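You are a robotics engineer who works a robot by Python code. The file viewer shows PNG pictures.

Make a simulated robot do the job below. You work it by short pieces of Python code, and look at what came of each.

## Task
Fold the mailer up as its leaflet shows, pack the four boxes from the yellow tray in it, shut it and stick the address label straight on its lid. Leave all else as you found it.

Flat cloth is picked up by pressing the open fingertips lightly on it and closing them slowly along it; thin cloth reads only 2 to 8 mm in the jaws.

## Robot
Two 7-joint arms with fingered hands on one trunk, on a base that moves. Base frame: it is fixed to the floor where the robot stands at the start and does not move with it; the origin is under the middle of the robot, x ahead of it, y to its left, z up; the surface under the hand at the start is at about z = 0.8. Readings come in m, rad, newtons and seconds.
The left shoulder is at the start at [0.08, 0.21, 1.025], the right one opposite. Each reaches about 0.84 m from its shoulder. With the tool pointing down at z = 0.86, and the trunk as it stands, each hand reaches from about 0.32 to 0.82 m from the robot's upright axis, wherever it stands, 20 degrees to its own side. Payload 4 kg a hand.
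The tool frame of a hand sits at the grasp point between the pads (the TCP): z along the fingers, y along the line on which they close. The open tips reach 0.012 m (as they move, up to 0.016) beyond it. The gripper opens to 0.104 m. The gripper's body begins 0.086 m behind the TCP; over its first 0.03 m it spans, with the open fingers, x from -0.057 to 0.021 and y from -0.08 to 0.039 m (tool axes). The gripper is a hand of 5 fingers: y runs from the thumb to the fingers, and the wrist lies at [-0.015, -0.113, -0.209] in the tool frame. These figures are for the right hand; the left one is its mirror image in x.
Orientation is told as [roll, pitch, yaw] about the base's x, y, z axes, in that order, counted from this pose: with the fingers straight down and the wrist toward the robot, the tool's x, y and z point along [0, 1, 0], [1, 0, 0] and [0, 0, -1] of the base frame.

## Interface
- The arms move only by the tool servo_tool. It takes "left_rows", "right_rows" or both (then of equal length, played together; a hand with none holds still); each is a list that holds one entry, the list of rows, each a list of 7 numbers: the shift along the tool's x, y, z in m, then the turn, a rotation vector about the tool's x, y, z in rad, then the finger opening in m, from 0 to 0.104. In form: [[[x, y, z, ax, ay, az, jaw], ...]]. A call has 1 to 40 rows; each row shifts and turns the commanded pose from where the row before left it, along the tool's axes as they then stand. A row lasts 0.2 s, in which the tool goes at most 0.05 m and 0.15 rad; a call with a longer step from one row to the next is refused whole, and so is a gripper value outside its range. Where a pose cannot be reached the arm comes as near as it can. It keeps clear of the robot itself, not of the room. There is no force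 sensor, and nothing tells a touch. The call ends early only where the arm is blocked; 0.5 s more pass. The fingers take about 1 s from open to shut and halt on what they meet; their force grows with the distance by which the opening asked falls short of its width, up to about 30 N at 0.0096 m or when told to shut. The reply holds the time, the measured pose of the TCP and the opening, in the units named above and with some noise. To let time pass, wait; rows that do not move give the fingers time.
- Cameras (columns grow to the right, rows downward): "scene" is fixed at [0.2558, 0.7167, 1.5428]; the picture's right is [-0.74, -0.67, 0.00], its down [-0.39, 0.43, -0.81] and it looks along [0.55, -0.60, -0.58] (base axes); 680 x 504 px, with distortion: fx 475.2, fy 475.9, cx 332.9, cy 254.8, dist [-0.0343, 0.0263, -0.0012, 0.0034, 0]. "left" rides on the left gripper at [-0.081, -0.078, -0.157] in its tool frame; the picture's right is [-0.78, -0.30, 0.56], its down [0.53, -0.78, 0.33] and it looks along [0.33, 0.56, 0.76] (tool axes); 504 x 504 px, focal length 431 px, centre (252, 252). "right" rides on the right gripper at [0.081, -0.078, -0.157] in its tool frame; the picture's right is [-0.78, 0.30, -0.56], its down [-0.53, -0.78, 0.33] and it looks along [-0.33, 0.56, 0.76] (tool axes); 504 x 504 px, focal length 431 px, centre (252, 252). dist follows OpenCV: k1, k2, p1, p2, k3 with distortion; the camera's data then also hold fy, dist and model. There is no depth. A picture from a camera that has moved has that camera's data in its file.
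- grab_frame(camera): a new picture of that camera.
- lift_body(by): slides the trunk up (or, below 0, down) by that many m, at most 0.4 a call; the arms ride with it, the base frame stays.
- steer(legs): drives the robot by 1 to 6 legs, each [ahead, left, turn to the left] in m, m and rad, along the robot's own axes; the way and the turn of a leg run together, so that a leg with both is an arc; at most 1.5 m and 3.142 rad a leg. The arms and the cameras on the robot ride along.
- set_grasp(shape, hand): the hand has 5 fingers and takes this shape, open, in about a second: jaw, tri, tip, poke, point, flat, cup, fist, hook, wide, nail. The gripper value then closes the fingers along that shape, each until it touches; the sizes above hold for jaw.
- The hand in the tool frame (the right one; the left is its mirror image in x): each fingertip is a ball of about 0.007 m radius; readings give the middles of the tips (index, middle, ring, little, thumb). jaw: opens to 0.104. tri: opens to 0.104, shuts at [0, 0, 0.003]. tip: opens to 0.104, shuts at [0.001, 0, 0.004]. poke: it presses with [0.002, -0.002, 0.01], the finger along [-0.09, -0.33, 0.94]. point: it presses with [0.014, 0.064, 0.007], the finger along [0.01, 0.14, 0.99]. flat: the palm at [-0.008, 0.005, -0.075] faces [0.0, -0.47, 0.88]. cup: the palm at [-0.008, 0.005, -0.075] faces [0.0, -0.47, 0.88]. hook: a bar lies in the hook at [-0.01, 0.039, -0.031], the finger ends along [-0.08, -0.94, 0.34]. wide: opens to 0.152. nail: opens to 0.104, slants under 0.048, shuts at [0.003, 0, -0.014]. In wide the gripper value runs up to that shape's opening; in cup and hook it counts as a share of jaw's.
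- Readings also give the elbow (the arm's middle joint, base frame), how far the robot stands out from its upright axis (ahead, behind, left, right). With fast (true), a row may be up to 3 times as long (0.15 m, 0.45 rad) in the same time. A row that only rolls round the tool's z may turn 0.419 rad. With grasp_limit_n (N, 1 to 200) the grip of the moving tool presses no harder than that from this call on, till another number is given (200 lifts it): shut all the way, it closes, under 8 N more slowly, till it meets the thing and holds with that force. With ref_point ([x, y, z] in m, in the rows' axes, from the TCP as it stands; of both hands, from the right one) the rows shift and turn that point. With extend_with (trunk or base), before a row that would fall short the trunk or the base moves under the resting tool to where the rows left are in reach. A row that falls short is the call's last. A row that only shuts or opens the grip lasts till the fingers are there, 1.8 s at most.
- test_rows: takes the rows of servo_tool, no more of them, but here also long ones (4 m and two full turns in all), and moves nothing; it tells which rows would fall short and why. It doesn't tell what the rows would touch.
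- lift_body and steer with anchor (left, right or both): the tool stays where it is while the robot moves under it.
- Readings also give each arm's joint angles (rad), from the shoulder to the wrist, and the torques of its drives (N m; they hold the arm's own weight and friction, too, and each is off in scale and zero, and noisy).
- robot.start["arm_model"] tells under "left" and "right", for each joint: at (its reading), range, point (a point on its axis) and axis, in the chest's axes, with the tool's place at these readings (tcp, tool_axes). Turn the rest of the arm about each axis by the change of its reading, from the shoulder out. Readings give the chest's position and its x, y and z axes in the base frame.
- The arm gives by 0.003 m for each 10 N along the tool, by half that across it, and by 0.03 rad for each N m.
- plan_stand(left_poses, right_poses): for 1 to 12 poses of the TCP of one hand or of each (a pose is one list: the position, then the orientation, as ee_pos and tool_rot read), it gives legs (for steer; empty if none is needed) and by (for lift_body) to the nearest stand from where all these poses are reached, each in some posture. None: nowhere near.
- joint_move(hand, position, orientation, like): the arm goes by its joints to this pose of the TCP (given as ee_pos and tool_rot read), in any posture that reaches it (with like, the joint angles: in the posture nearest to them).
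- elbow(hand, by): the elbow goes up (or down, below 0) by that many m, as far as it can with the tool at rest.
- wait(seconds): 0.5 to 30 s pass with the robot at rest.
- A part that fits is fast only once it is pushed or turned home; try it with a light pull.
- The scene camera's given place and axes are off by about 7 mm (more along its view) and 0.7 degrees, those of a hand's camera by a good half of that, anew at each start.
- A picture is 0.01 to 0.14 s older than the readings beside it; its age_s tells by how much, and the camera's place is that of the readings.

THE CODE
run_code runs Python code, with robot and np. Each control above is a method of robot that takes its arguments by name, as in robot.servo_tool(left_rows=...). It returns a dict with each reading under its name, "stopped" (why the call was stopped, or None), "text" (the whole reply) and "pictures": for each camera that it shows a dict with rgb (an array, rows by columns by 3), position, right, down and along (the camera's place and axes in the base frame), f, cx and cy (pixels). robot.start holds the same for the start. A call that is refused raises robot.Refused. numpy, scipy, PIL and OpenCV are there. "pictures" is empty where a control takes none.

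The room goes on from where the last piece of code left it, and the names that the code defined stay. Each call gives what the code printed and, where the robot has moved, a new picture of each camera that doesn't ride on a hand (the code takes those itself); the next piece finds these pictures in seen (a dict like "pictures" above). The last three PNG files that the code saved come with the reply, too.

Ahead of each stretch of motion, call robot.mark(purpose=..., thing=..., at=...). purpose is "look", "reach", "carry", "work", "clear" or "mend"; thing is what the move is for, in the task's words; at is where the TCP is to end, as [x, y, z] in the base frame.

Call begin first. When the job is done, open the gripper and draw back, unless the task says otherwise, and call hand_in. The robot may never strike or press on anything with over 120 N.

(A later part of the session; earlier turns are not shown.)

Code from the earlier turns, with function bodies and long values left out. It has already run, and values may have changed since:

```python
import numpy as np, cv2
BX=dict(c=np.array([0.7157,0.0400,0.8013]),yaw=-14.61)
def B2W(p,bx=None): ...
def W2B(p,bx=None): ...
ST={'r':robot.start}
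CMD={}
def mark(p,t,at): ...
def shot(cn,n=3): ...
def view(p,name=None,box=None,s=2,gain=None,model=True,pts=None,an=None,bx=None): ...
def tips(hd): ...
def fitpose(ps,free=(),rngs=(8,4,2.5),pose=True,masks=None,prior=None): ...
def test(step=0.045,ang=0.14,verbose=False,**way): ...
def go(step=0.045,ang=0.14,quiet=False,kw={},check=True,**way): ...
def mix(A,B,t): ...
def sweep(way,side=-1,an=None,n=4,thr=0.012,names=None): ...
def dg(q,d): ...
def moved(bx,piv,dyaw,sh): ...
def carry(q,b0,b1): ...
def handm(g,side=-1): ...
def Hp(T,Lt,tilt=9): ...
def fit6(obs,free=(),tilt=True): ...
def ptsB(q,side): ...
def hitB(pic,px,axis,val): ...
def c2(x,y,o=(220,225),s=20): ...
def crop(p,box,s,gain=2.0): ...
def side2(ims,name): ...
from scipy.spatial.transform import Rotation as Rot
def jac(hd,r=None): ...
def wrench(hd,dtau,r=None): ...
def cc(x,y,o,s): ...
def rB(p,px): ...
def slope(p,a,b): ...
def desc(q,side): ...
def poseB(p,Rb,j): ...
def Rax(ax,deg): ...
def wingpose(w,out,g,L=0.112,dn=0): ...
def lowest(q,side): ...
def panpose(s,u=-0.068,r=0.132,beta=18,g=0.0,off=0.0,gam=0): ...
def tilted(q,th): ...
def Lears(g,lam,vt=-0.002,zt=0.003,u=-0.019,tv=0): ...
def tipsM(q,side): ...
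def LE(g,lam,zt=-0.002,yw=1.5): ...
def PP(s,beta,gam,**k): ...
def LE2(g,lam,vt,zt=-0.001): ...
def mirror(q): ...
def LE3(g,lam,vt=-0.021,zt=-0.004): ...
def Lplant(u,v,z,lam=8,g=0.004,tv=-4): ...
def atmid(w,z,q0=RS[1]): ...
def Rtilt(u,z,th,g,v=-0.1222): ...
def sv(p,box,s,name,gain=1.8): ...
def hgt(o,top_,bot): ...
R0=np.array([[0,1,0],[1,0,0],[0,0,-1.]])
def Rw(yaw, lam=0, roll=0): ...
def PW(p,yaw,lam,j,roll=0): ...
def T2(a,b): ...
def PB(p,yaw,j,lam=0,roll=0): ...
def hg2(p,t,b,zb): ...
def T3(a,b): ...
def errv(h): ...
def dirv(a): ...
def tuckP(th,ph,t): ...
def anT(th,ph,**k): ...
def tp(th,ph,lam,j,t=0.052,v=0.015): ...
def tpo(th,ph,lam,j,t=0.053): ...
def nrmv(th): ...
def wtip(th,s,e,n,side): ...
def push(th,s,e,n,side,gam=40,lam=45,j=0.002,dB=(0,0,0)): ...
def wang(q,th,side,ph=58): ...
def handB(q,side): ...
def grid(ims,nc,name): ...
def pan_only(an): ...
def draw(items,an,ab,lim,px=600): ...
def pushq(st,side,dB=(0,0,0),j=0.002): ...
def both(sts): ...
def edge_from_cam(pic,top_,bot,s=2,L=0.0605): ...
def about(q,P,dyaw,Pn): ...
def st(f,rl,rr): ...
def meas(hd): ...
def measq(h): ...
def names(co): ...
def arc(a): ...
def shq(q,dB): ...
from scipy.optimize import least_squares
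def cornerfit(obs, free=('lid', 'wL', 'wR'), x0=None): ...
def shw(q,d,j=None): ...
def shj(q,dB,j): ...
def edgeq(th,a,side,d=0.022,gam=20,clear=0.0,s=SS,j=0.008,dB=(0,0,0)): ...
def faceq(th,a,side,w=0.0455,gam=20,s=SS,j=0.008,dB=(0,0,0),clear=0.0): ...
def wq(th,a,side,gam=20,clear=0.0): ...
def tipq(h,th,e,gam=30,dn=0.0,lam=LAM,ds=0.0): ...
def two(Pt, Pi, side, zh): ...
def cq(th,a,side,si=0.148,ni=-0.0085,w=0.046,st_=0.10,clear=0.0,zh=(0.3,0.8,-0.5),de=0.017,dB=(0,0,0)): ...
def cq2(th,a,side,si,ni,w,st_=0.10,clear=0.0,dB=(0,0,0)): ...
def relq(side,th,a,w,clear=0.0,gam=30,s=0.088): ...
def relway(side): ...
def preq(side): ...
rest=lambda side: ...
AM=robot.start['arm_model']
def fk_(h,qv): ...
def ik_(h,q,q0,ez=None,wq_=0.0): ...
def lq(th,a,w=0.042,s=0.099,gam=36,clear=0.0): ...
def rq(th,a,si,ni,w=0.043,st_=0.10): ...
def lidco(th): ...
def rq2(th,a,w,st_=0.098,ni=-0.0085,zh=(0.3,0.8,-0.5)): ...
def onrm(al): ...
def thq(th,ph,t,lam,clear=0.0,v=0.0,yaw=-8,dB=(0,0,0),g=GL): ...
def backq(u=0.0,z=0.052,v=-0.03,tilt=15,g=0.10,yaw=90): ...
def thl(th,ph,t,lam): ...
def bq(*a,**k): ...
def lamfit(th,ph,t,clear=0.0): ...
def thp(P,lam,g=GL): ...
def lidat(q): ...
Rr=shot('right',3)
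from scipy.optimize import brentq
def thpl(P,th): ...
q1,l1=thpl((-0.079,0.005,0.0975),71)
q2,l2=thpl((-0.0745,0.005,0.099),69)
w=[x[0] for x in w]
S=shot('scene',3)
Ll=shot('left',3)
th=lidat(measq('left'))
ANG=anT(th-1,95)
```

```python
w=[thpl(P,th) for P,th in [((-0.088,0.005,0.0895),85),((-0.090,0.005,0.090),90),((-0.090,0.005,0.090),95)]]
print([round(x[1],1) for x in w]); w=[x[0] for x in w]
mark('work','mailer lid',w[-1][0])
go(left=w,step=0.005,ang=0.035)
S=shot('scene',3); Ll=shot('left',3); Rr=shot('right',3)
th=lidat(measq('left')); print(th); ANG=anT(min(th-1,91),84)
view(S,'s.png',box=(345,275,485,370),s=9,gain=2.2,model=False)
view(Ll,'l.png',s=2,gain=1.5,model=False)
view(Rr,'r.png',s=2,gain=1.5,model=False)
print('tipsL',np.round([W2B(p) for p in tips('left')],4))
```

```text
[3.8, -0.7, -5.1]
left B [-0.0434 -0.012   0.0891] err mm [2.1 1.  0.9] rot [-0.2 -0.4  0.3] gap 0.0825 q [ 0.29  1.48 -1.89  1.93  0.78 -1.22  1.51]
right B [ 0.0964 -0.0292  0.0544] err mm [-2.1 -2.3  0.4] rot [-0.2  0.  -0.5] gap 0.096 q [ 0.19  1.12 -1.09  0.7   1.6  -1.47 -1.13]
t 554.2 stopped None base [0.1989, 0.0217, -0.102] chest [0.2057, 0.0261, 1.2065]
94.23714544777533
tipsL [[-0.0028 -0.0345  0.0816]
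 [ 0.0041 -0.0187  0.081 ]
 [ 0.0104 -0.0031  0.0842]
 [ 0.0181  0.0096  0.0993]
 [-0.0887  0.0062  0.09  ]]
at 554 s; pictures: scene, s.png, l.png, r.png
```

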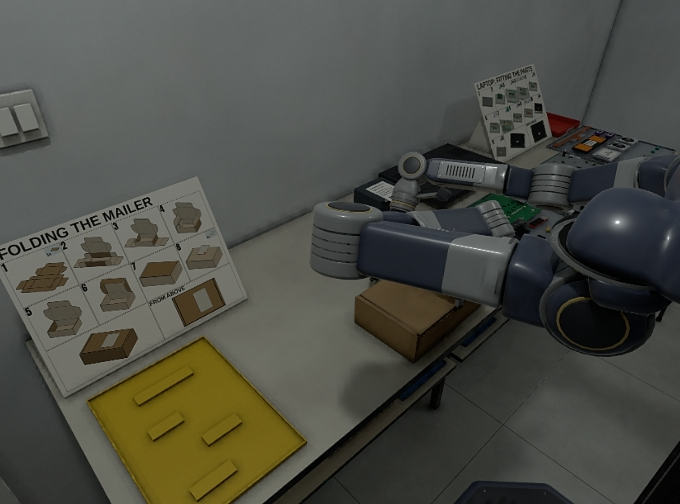

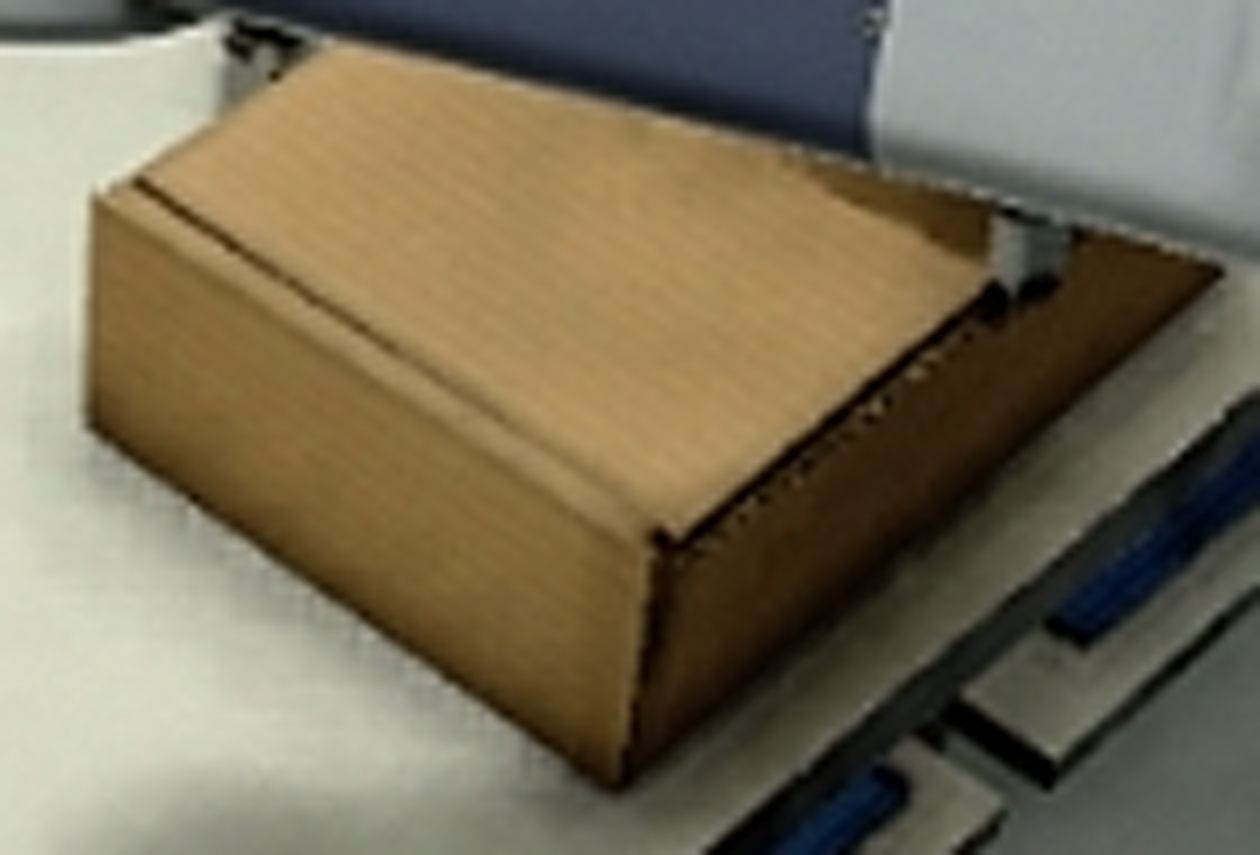

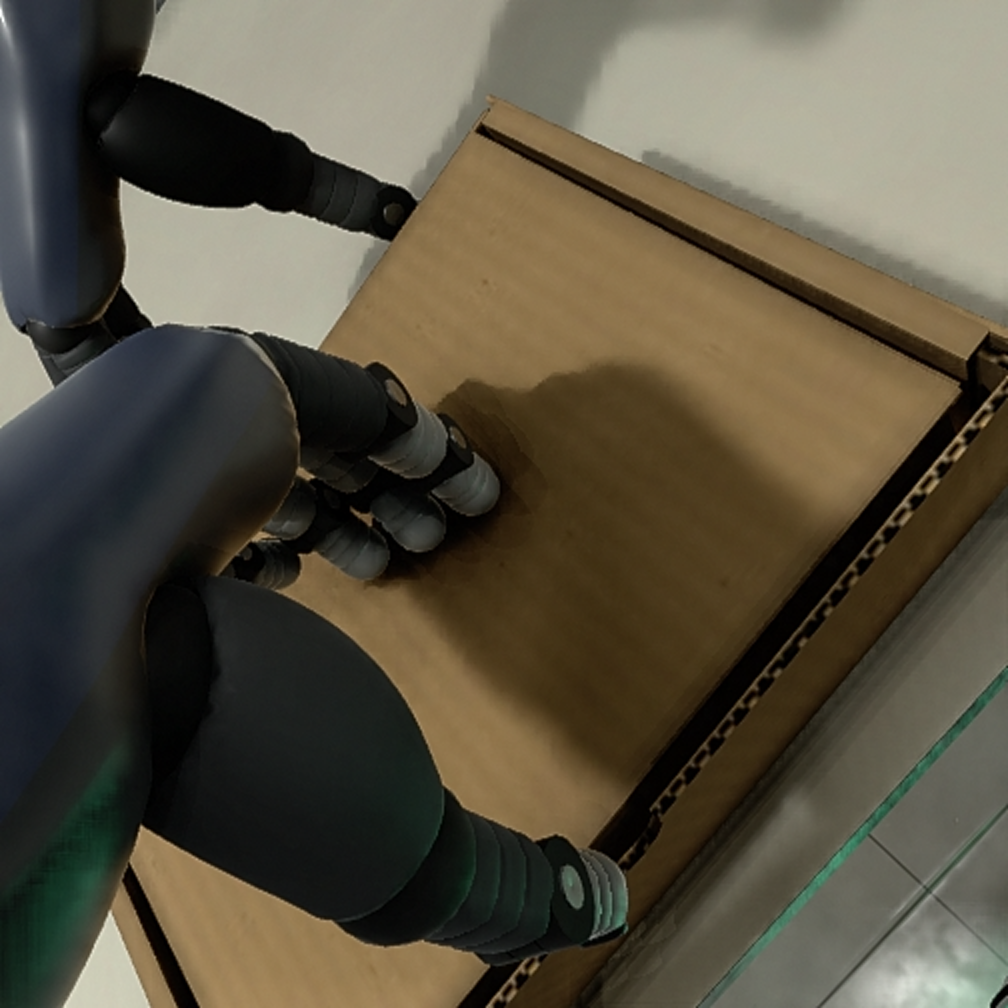

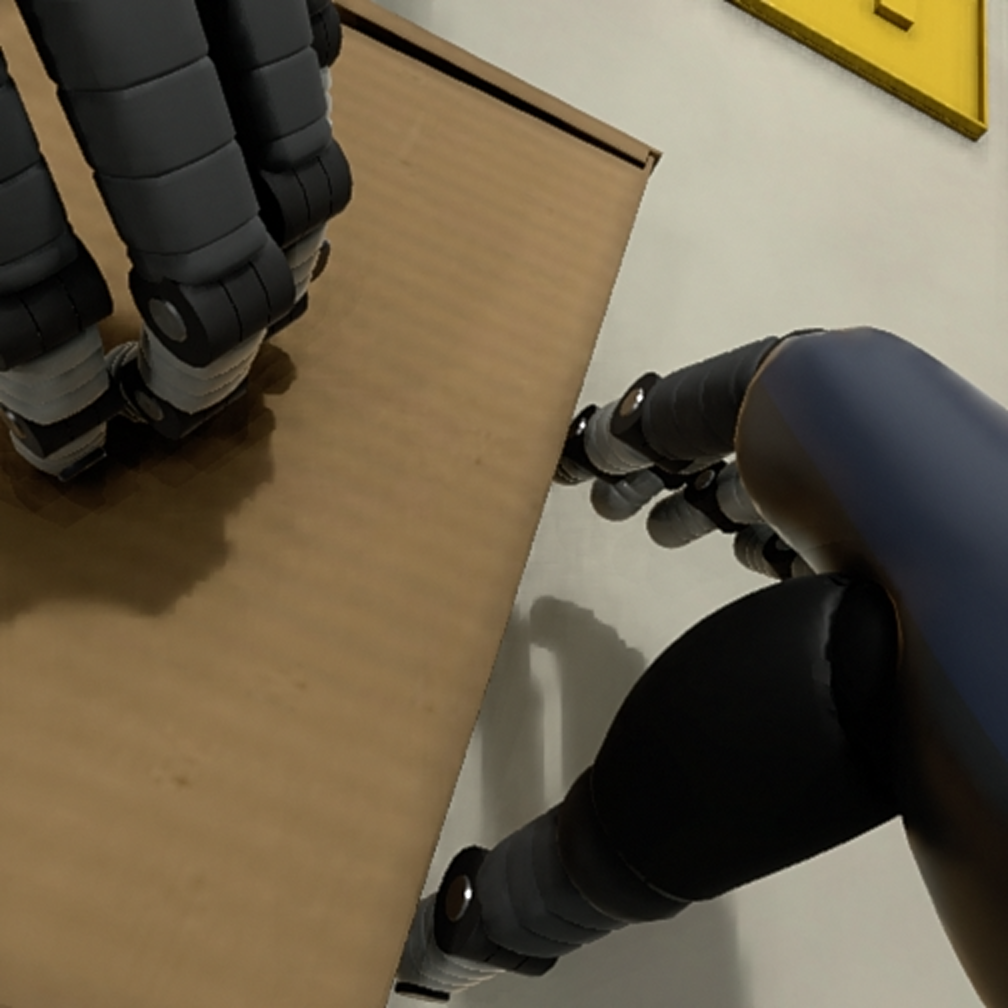

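```python
q=CMD['left']; w=[shw(q,(0,0,0.015),0.08),shw(q,(0,0.01,0.05),0.08)]
mark('clear','mailer lid',w[-1][0])
go(left=w,step=[0.006,0.02])
S=shot('scene',3); Ll=shot('left',3); Rr=shot('right',3)
view(S,'s.png',box=(345,255,505,370),s=8,gain=2.2,model=False)
view(Ll,'l.png',s=2,gain=1.5,model=False)
view(Rr,'r.png',s=2,gain=1.5,model=False)
```

```text
left B [-0.0447 -0.0035  0.1369] err mm [ 1.5 -0.5 -1.3] rot [-0.1  0.1  0.3] gap 0.0824 q [ 0.34  1.59 -1.78  2.    0.94 -1.26  1.45]
right B [ 0.0962 -0.0289  0.054 ] err mm [-2.4 -2.   0. ] rot [-0.2  0.  -0.5] gap 0.0952 q [ 0.19  1.12 -1.09  0.7   1.6  -1.47 -1.12]
t 555.7 stopped None base [0.1989, 0.0217, -0.102] chest [0.2047, 0.0256, 1.2056]
at 556 s; pictures: scene, s.png, l.png, r.png
```

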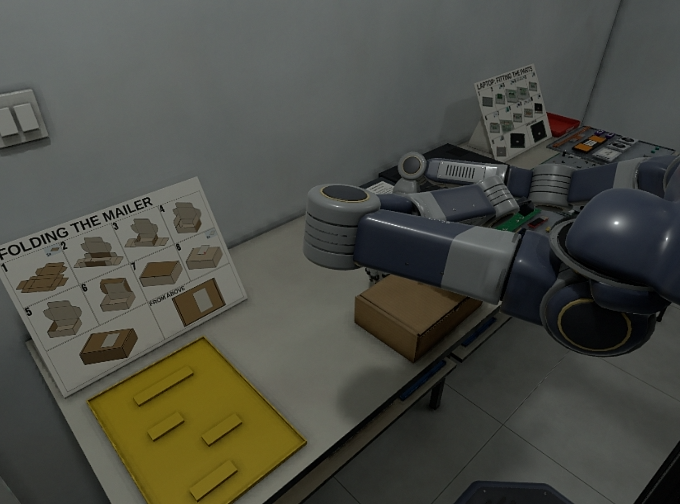

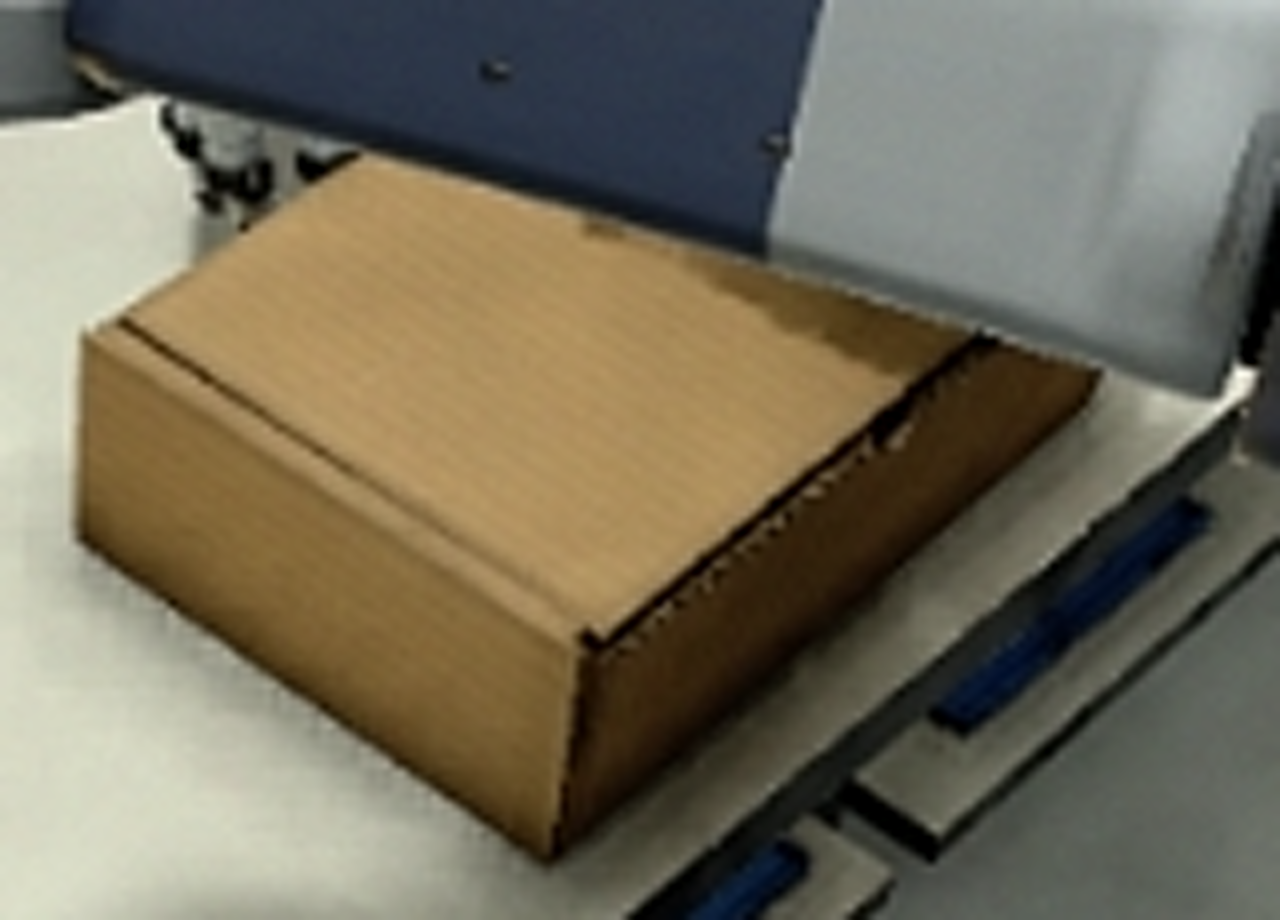

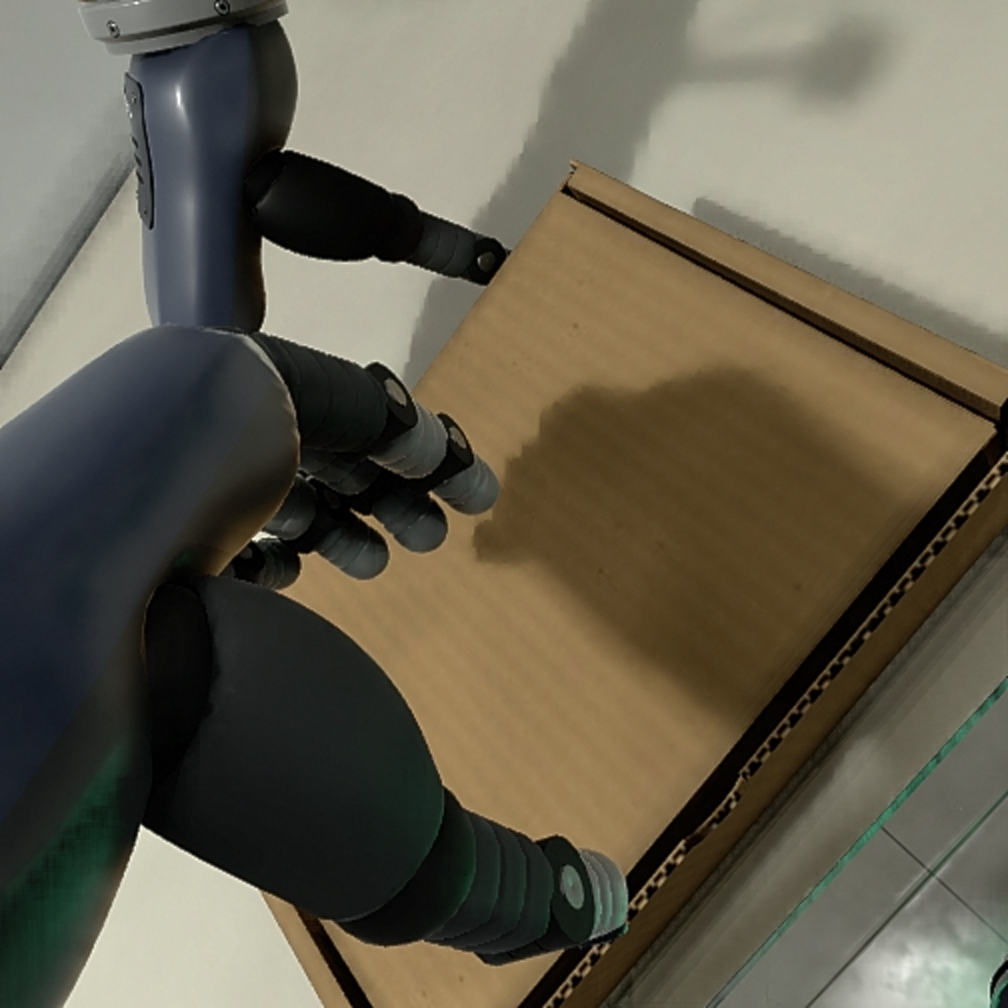

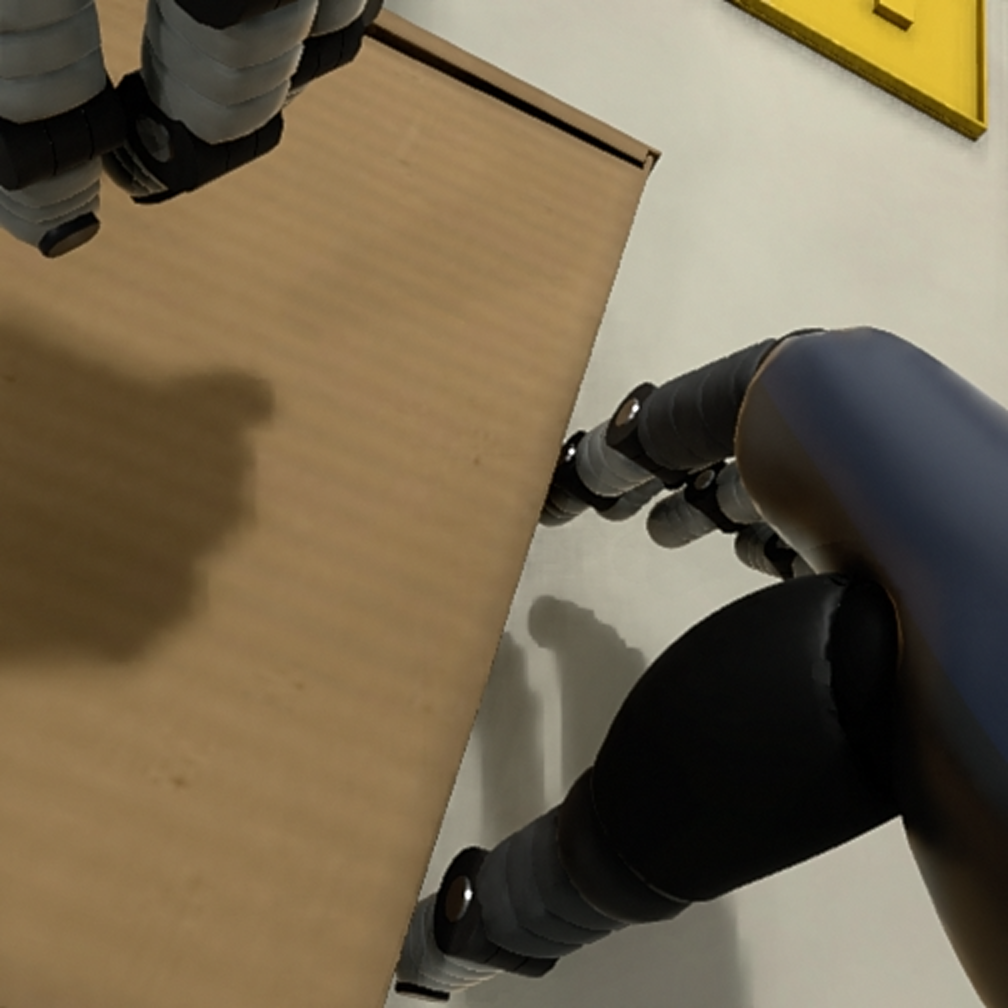

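```python
def Rlab(yaw,down=0,roll=0):
    # thumb on top, fingers below, tool z ahead, tilted down by 'down'
    M=np.array([[0,-1,0],[0,0,-1],[1,0,0.]]).T
    return Rax((0,0,1),yaw)@Rax((0,1,0),down)@Rax((1,0,0),roll)@M
rng_=np.array(AM['right']['range'])
def iks(h,q,n=30,seed=0):
    rs=np.random.RandomState(seed); rg=np.array(AM[h]['range']); out=[]
    for i in range(n):
        q0=rg[:,0]+(rg[:,1]-rg[:,0])*(0.15+0.7*rs.rand(7))
        def f(x):
            p_,R_,P_=fk_(h,x); return np.r_[(p_-q[0])*100,Rot.from_matrix(R_@q[1].T).as_rotvec()*20,0.05*((x-rg.mean(1))/(rg[:,1]-rg[:,0])*2)**3]
        s=least_squares(f,q0,bounds=(rg[:,0],rg[:,1]),max_nfev=60)
        if np.abs(s.fun[:6]).max()<0.05 and all(np.abs(s.x-o).max()>0.4 for o in out): out.append(s.x)
    return out
qp=(np.array([0.925,-0.337,0.872]),Rlab(-5),0.03)
qs=(B2W(np.array([-0.035,0,0.125])),Rlab(-4.3,30),0.0)
for nm,q in(('pick',qp),('place',qs)):
    for s in iks('right',q,16):
        P=fk_('right',s)[2]; print(nm,np.round(s,2),'elbow',np.round(P[3],2),'wrist',np.round(P[5],2))
print(robot.plan_stand(right_poses=[list(q[0])+list(Rot.from_matrix(q[1]@R0.T).as_euler('xyz')) for q in(qp,qs)])['text'][:600])
print({k:np.round(v,3).tolist() for k,v in handm(0.002).items()})
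```

```text
pick [ 0.52  0.79 -0.85  0.91 -2.73  0.6   0.19] elbow [ 0.42 -0.32  0.99] wrist [ 0.72 -0.3   0.99]
pick [ 0.65  1.01 -1.43  0.91 -2.59  0.48  0.61] elbow [ 0.43 -0.38  1.05] wrist [ 0.72 -0.3   0.99]
pick [-0.36  1.14  1.7   0.91  2.8   0.63 -1.27] elbow [ 0.52 -0.1   1.08] wrist [ 0.72 -0.3   0.99]
pick [-0.13  0.73  0.59  0.91  0.04 -0.7   2.6 ] elbow [ 0.45 -0.17  0.97] wrist [ 0.72 -0.3   0.99]
pick [ 0.64  1.   -1.4   0.91  0.55 -0.49 -2.56] elbow [ 0.43 -0.37  1.04] wrist [ 0.72 -0.3   0.99]
pick [-0.37  1.07  1.55  0.91 -0.29 -0.66  1.99] elbow [ 0.51 -0.1   1.06] wrist [ 0.72 -0.3   0.99]
place [ 0.18  0.85 -1.38  1.95 -2.65  1.92  1.39] elbow [ 0.47 -0.27  1.01] wrist [0.48 0.   1.13]
place [ 0.14  1.54 -1.85  1.95 -2.1   1.43  1.88] elbow [ 0.55 -0.28  1.2 ] wrist [0.48 0.   1.13]
place [-1.02  0.35  0.24  1.95  2.76  1.96  0.55] elbow [ 0.31 -0.12  0.92] wrist [0.48 0.   1.13]
place [ 1.4  -0.68 -1.94  1.95 -0.81 -1.69 -2.99] elbow [ 0.23 -0.01  0.97] wrist [0.48 0.   1.13]
place [-0.69  0.35 -0.15  1.95 -0.26 -2.   -2.47] elbow [ 0.33 -0.15  0.92] wrist [0.48 0.   1.13]
place [ 0.16  0.79 -1.32  1.95  0.43 -1.94 -1.81] elbow [ 0.46 -0.26  0.99] wrist [0.48 0.   1.13]
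place [-1.75  1.63  1.92  1.95 -1.37 -0.84  2.85] elbow [0.22 0.11 1.23] wrist [0.48 0.   1.13]
place [ 1.32 -0.87 -1.75  1.95  2.19  1.54  0.03] elbow [0.21 0.03 1.01] wrist [0.48 0.   1.13]
legs: [[0.075, 0.0, 0.0]]
by: 0.0
{'i': [[0.006, 0.008, 0.004, 0.007], [0.006, 0.011, 0.001, 0.007], [0.006, 0.014, -0.003, 0.008], [0.006, 0.017, -0.006, 0.008], [0.006, 0.02, -0.009, 0.008], [0.006, 0.023, -0.014, 0.008], [0.006, 0.025, -0.019, 0.008], [0.006, 0.028, -0.024, 0.009], [0.006, 0.031, -0.029, 0.009], [0.006, 0.03, -0.041, 0.01], [0.006, 0.03, -0.052, 0.01], [0.006, 0.029, -0.064, 0.011], [0.006, 0.029, -0.076, 0.012]], 'm': [[-0.011, 0.008, 0.005, 0.007], [-0.011, 0.011, 0.001, 0.007], [-0.011, 0.014, -0.002, 0.008], [-0.011, 0.017, -0.005, 0.008], [-0.011, 0.02, -0.008, 0.008], [-0.011, 0.023, -0.013, 0.008], [-0.011, 0.025, -0.018, 0.008], [-0.011, 0.028, -0.023, 0.009], [-0.011, 0.031, -0.028, 0.009], [-0.011, 0.03, -0.04, 0.01], [-0.011, 0.03, -0.052, 0.01], [-0.011, 0.029, -0.064, 0.011], [-0.011, 0.029, -0.076, 0.012]], 'r': [[-0.028, 0.008, 0.001, 0.007], [-0.028, 0.011, -0.002, 0.007], [-0.028, 0.014, -0.005, 0.008], [-0.028, 0.017, -0.009, 0.008], [-0.028, 0.02, -0.012, 0.008], [-0.028, 0.022, -0.016, 0.008], [-0.028, 0.025, -0.021, 0.008], [-0.028, 0.027, -0.026, 0.009], [-0.028, 0.03, -0.031, 0.009], [-0.028, 0.03, -0.042, 0.01], [-0.028, 0.03, -0.054, 0.01], [-0.028, 0.029, -0.066, 0.011], [-0.028, 0.029, -0.078, 0.012]], 'l': [[-0.043, 0.006, -0.017, 0.007], [-0.043, 0.009, -0.019, 0.007], [-0.043, 0.012, -0.021, 0.008], [-0.043, 0.014, -0.023, 0.008], [-0.043, 0.017, -0.026, 0.008], [-0.043, 0.02, -0.029, 0.008], [-0.043, 0.023, -0.033, 0.008], [-0.043, 0.025, -0.037, 0.009], [-0.043, 0.028, -0.04, 0.009], [-0.043, 0.028, -0.051, 0.01], [-0.043, 0.028, -0.062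, 0.01], [-0.043, 0.029, -0.073, 0.011], [-0.043, 0.029, -0.084, 0.012]], 't': [[0.0, -0.009, 0.003, 0.007], [0.001, -0.009, -0.003, 0.008], [0.002, -0.01, -0.009, 0.008], [0.002, -0.01, -0.015, 0.008], [0.003, -0.01, -0.021, 0.009], [0.004, -0.012, -0.029, 0.01], [0.004, -0.014, -0.037, 0.01], [0.005, -0.016, -0.045, 0.011], [0.005, -0.018, -0.053, 0.012], [0.005, -0.018, -0.058, 0.013], [0.005, -0.019, -0.063, 0.014], [0.005, -0.019, -0.068, 0.016], [0.005, -0.019, -0.073, 0.017]], 'palm': [[0.006, 0.02, -0.082, 0.014], [0.005, 0.01, -0.087, 0.015], [0.004, 0.0, -0.092, 0.016], [0.003, -0.01, -0.098, 0.017], [0.002, -0.02, -0.103, 0.018], [0.0, -0.028, -0.11, 0.019], [-0.002, -0.035, -0.116, 0.02], [-0.003, -0.042, -0.123, 0.021], [-0.005, -0.05, -0.13, 0.022], [-0.018, 0.02, -0.082, 0.014], [-0.018, 0.01, -0.087, 0.015], [-0.018, 0.0, -0.092, 0.016], [-0.018, -0.01, -0.098, 0.017], [-0.017, -0.02, -0.103, 0.018], [-0.017, -0.028, -0.11, 0.019], [-0.017, -0.035, -0.116, 0.02], [-0.017, -0.042, -0.123, 0.021], [-0.017, -0.05, -0.13, 0.022], [-0.042, 0.02, -0.082, 0.014], [-0.041, 0.01, -0.087, 0.015], [-0.039, 0.0, -0.092, 0.016], [-0.038, -0.01, -0.098, 0.017], [-0.037, -0.02, -0.103, 0.018], [-0.035, -0.028, -0.11, 0.019], [-0.033, -0.035, -0.116, 0.02], [-0.031, -0.042, -0.123, 0.021], [-0.029, -0.05, -0.13, 0.022]], 'wrist': [[-0.015, -0.06, -0.14, 0.028], [-0.015, -0.073, -0.157, 0.032], [-0.015, -0.086, -0.174, 0.035], [-0.015, -0.1, -0.192, 0.039], [-0.015, -0.113, -0.209, 0.042]], 'cam': [[0.081, -0.078, -0.157, 0.025], [0.05, -0.075, -0.155, 0.015]]}
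at 556 s; pictures: scene
```

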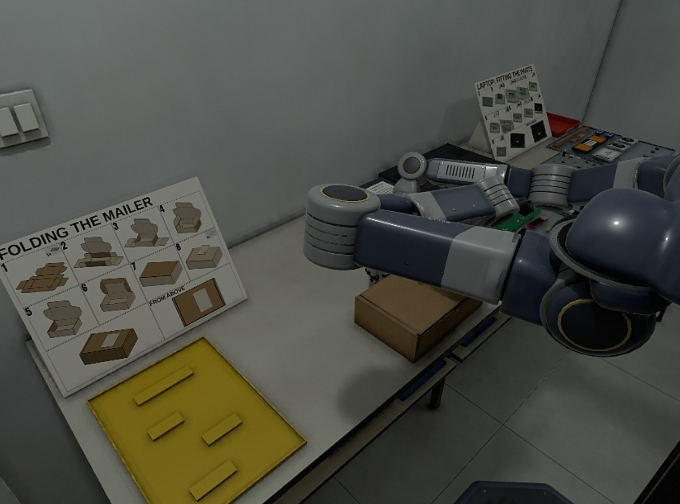

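```python
qR=CMD['right']
pre=(np.array([0.845,-0.33,0.895]),Rlab(-5,5),0.045)
r1=shw(qR,(0.008,0,0.02),0.10); r2=shw(qR,(0.012,-0.03,0.085),0.09)
m=mix(r2,pre,0.5); r3=(m[0]+np.array([0,0,0.025]),m[1],0.065)
print(test(right=[r1,r2,r3,pre],verbose=True))
qj=np.array(ST['r']['right_joint angles'])
for q in [r1,r2,mix(r2,r3,.5),r3,mix(r3,pre,.5),pre,qp]:
    qj,e=ik_('right',q,qj); print(np.round(qj,2),round(e,3),lowest(q,-1))
for yaw,lam in[(-50,10),(-70,10),(-70,25),(-90,10),(-90,25)]:
    q=PB((0.04,0,0.09),yaw,0.015,lam); qj,e=ik_('left',q,np.array(ST['r']['left_joint angles'])); P=fk_('left',qj)[2]
    hl=handB(q,1); hr=handB(qs,-1); A=np.vstack(list(hl.values())); B_=np.vstack(list(hr.values()))
    d=(np.linalg.norm(A[:,None,:3]-B_[None,:,:3],axis=2)-A[:,None,3]-B_[None,:,3]).min()
    print(yaw,lam,np.round(qj,2),np.round(P[3],2),'clear',round(d,3),test(left=[shw(q,(0,0.05,0.08),0.015),q]))
```

```text
19 rows: every row is in reach
True
[ 0.16  1.17 -1.07  0.64  1.62 -1.5  -1.14] 0.0 {'i': 66, 'm': 61, 'r': 60, 'l': 74, 't': 66, 'palm': 130, 'wrist': 180, 'cam': 224}
[ 0.23  1.26 -1.04  0.7   1.65 -1.62 -1.08] 0.0 {'i': 130, 'm': 124, 'r': 124, 'l': 137, 't': 130, 'palm': 195, 'wrist': 245, 'cam': 289}
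[ 0.29  1.34 -1.18  0.84  1.47 -1.61 -1.4 ] 0.0 {'i': 116, 'm': 115, 'r': 119, 'l': 138, 't': 141, 'palm': 200, 'wrist': 266, 'cam': 288}
[ 0.45  1.35 -1.34  1.12  1.25 -1.49 -1.67] 0.0 {'i': 104, 'm': 107, 'r': 113, 'l': 131, 't': 156, 'palm': 177, 'wrist': 261, 'cam': 270}
[ 0.68  1.29 -1.56  1.36  0.94 -1.16 -1.94] 0.0 {'i': 80, 'm': 83, 'r': 87, 'l': 98, 't': 136, 'palm': 122, 'wrist': 207, 'cam': 216}
[ 0.91  1.2  -1.79  1.36  0.57 -0.64 -2.2 ] 0.0 {'i': 46, 'm': 46, 'r': 46, 'l': 48, 't': 107, 'palm': 68, 'wrist': 138, 'cam': 161}
[ 0.64  1.17 -1.74  0.91  0.59 -0.4  -2.23] 0.0 {'i': 24, 'm': 24, 'r': 24, 'l': 26, 't': 76, 'palm': 37, 'wrist': 104, 'cam': 124}
-50 10 [ 0.53  1.56 -2.05  1.76  0.7  -0.44  0.99] [0.57 0.37 1.21] clear -0.013 True
-70 10 [ 0.35  1.83 -2.38  1.6   0.53  0.15  1.24] [0.58 0.31 1.3 ] clear 0.017 True
-70 25 [ 0.64  1.51 -2.16  1.62  0.41  0.17  0.97] [0.55 0.4  1.2 ] clear 0.029 True
-90 10 [ 0.29  1.81 -2.44  1.39  0.26  0.55  1.3 ] [0.58 0.29 1.29] clear 0.05 True
-90 25 [ 0.48  1.6  -2.28  1.34  0.27  0.66  1.08] [0.58 0.35 1.23] clear 0.047 True
at 556 s; pictures: scene
```

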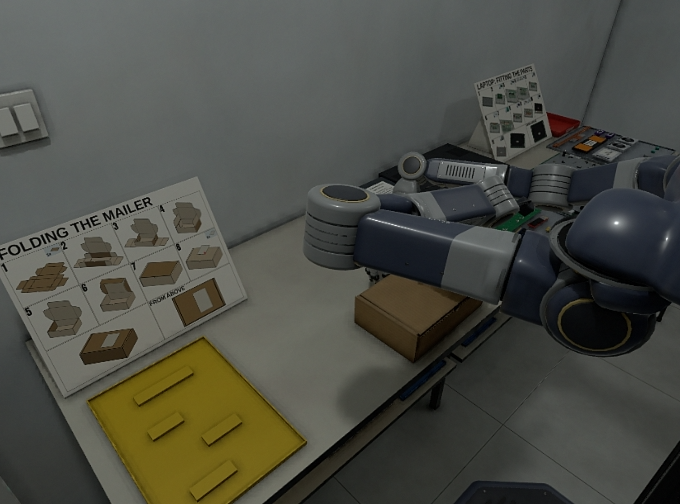

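```python
qL=CMD['left']; waitL=PW((0.68,0.165,0.965),-94,28,0.018)
def mixj(a,b,t,dz=0): m=mix(a,b,t); return (m[0]+np.array([0,0,dz]),m[1],a[2]*(1-t)+b[2]*t)
wl=[mixj(qL,waitL,0.07,0.003),mixj(qL,waitL,0.3,0.01),mixj(qL,waitL,0.65,0.01),waitL]
wr=[r1,r2,r3,pre]
def hh(a,b):
    A=np.vstack(list(handB(a,1).values())); B_=np.vstack(list(handB(b,-1).values()))
    return (np.linalg.norm(A[:,None,:3]-B_[None,:,:3],axis=2)-A[:,None,3]-B_[None,:,3]).min()
print([round(hh(a,b),3) for a,b in zip([qL]+wl,[qR]+wr)])
ANG=anT(90.5,84); sweep([qR]+wr,-1,thr=0.008)
mark('reach','address label',pre[0])
go(left=wl,right=wr,step=[0.012,0.03,0.04,0.035],ang=0.13)
S=shot('scene',5); Ll=shot('left',3); Rr=shot('right',5)
view(S,'s.png',box=(330,150,510,370),s=5,gain=1.7,model=False)
view(Ll,'l.png',s=2,gain=1.3,model=False)
view(Rr,'r.png',s=2,gain=1.3,model=False)
```

```text
[np.float64(0.073), np.float64(0.082), np.float64(0.082), np.float64(0.206), np.float64(0.396)]
0 0.25 i[k:3@0 lid:6@4]
0 0.5 i[k:5@0 lid:7@3]
0 0.75 i[k:7@0]
left B [0.0265 0.1891 0.1636] err mm [ 0.1 -1.7  0.8] rot [-0.5 -0.1  0.2] gap 0.0183 q [ 1.13  1.21 -1.52  1.37  2.34 -1.32 -1.48]
right B [ 0.2259 -0.2922  0.0918] err mm [-1.8 -1.6 -1. ] rot [-0.1  0.2 -0.1] gap 0.0449 q [ 0.92  1.19 -1.76  1.38  0.56 -0.67 -2.23]
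t 560.7 stopped None base [0.1989, 0.0217, -0.102] chest [0.2048, 0.0255, 1.2028]
at 561 s; pictures: scene, s.png, l.png, r.png
```

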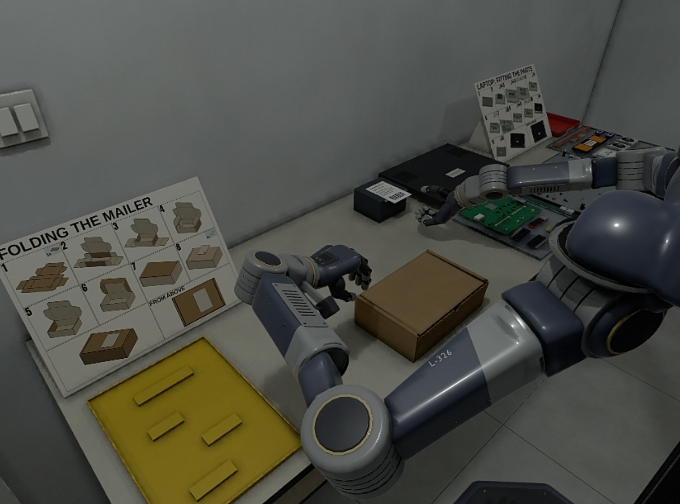

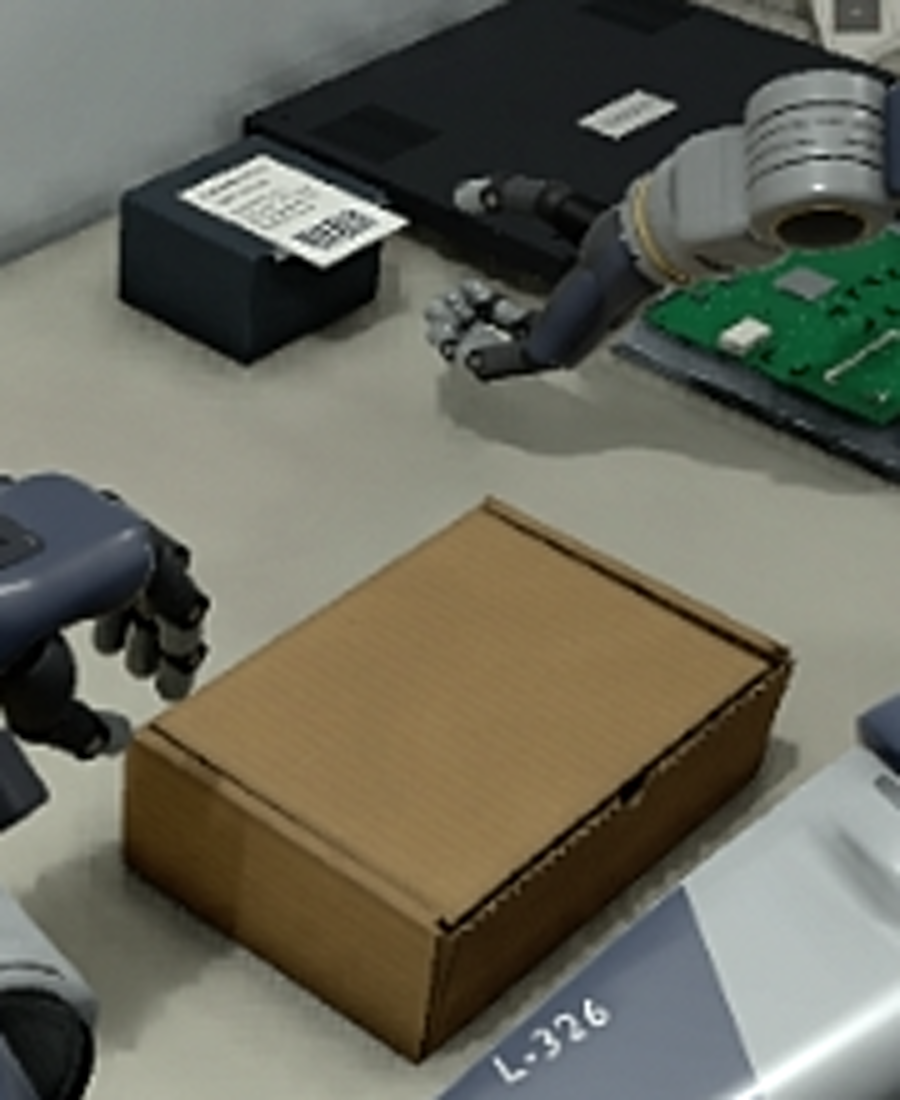

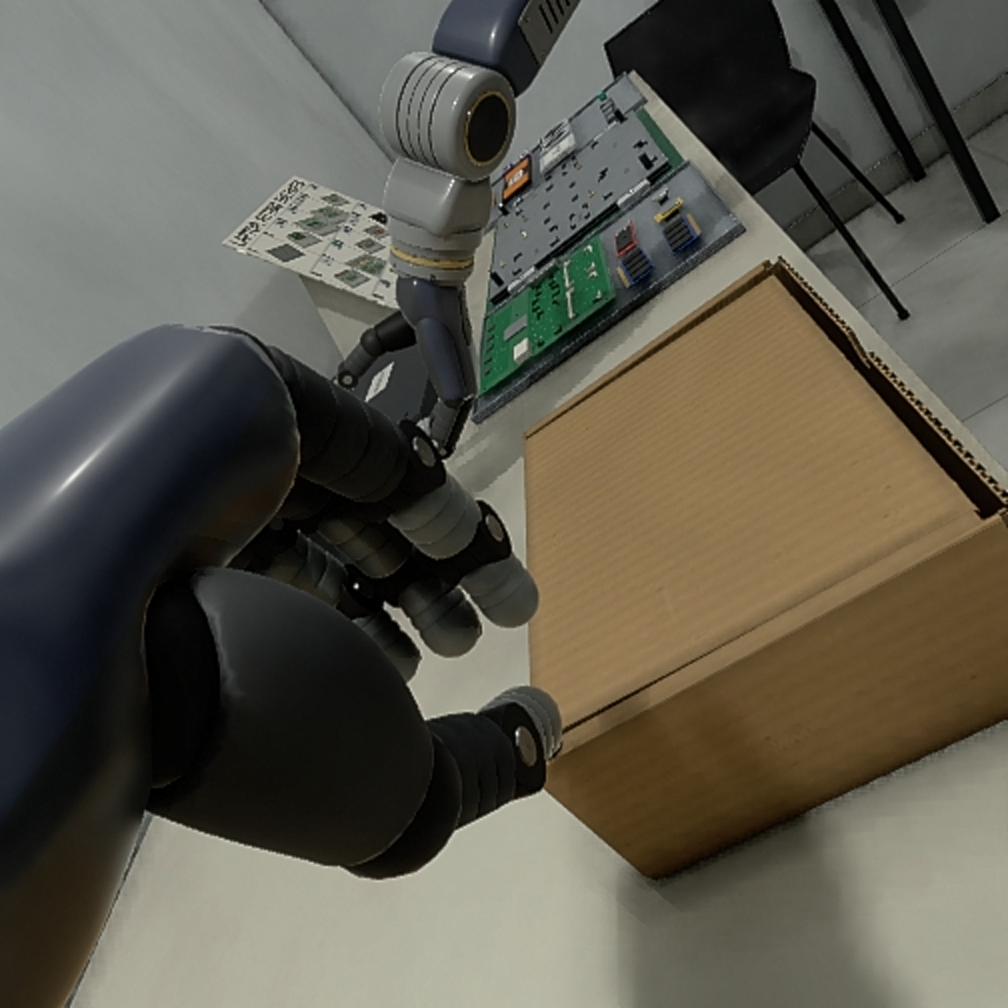

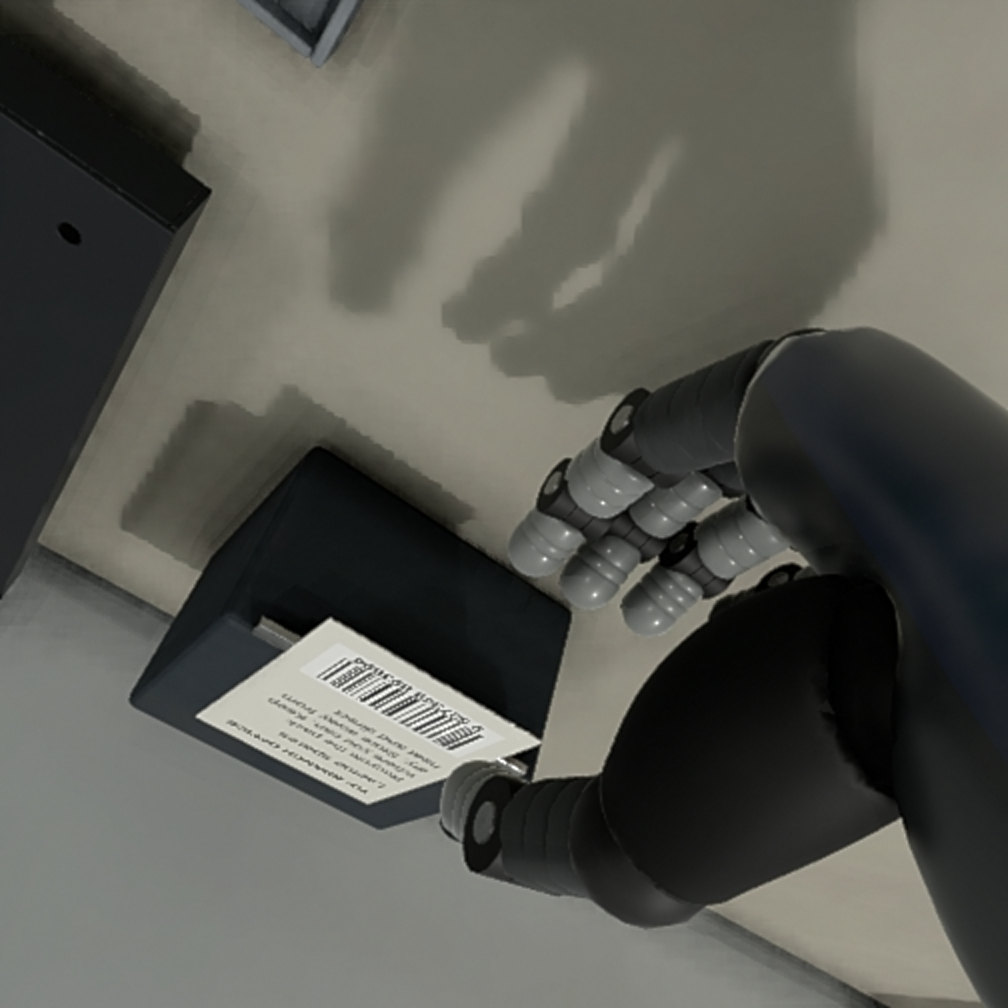

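```python
Rr=shot('right',6); S=shot('scene',10)
view(Rr,'r.png',box=(80,290,290,420),s=6,gain=1.2,model=False)
view(S,'s.png',box=(350,172,420,226),s=16,gain=1.5,model=False)
view(S,'leaf.png',box=(160,230,240,335),s=10,gain=1.9,model=False)
```

```text
at 561 s; pictures: r.png, s.png, leaf.png
```

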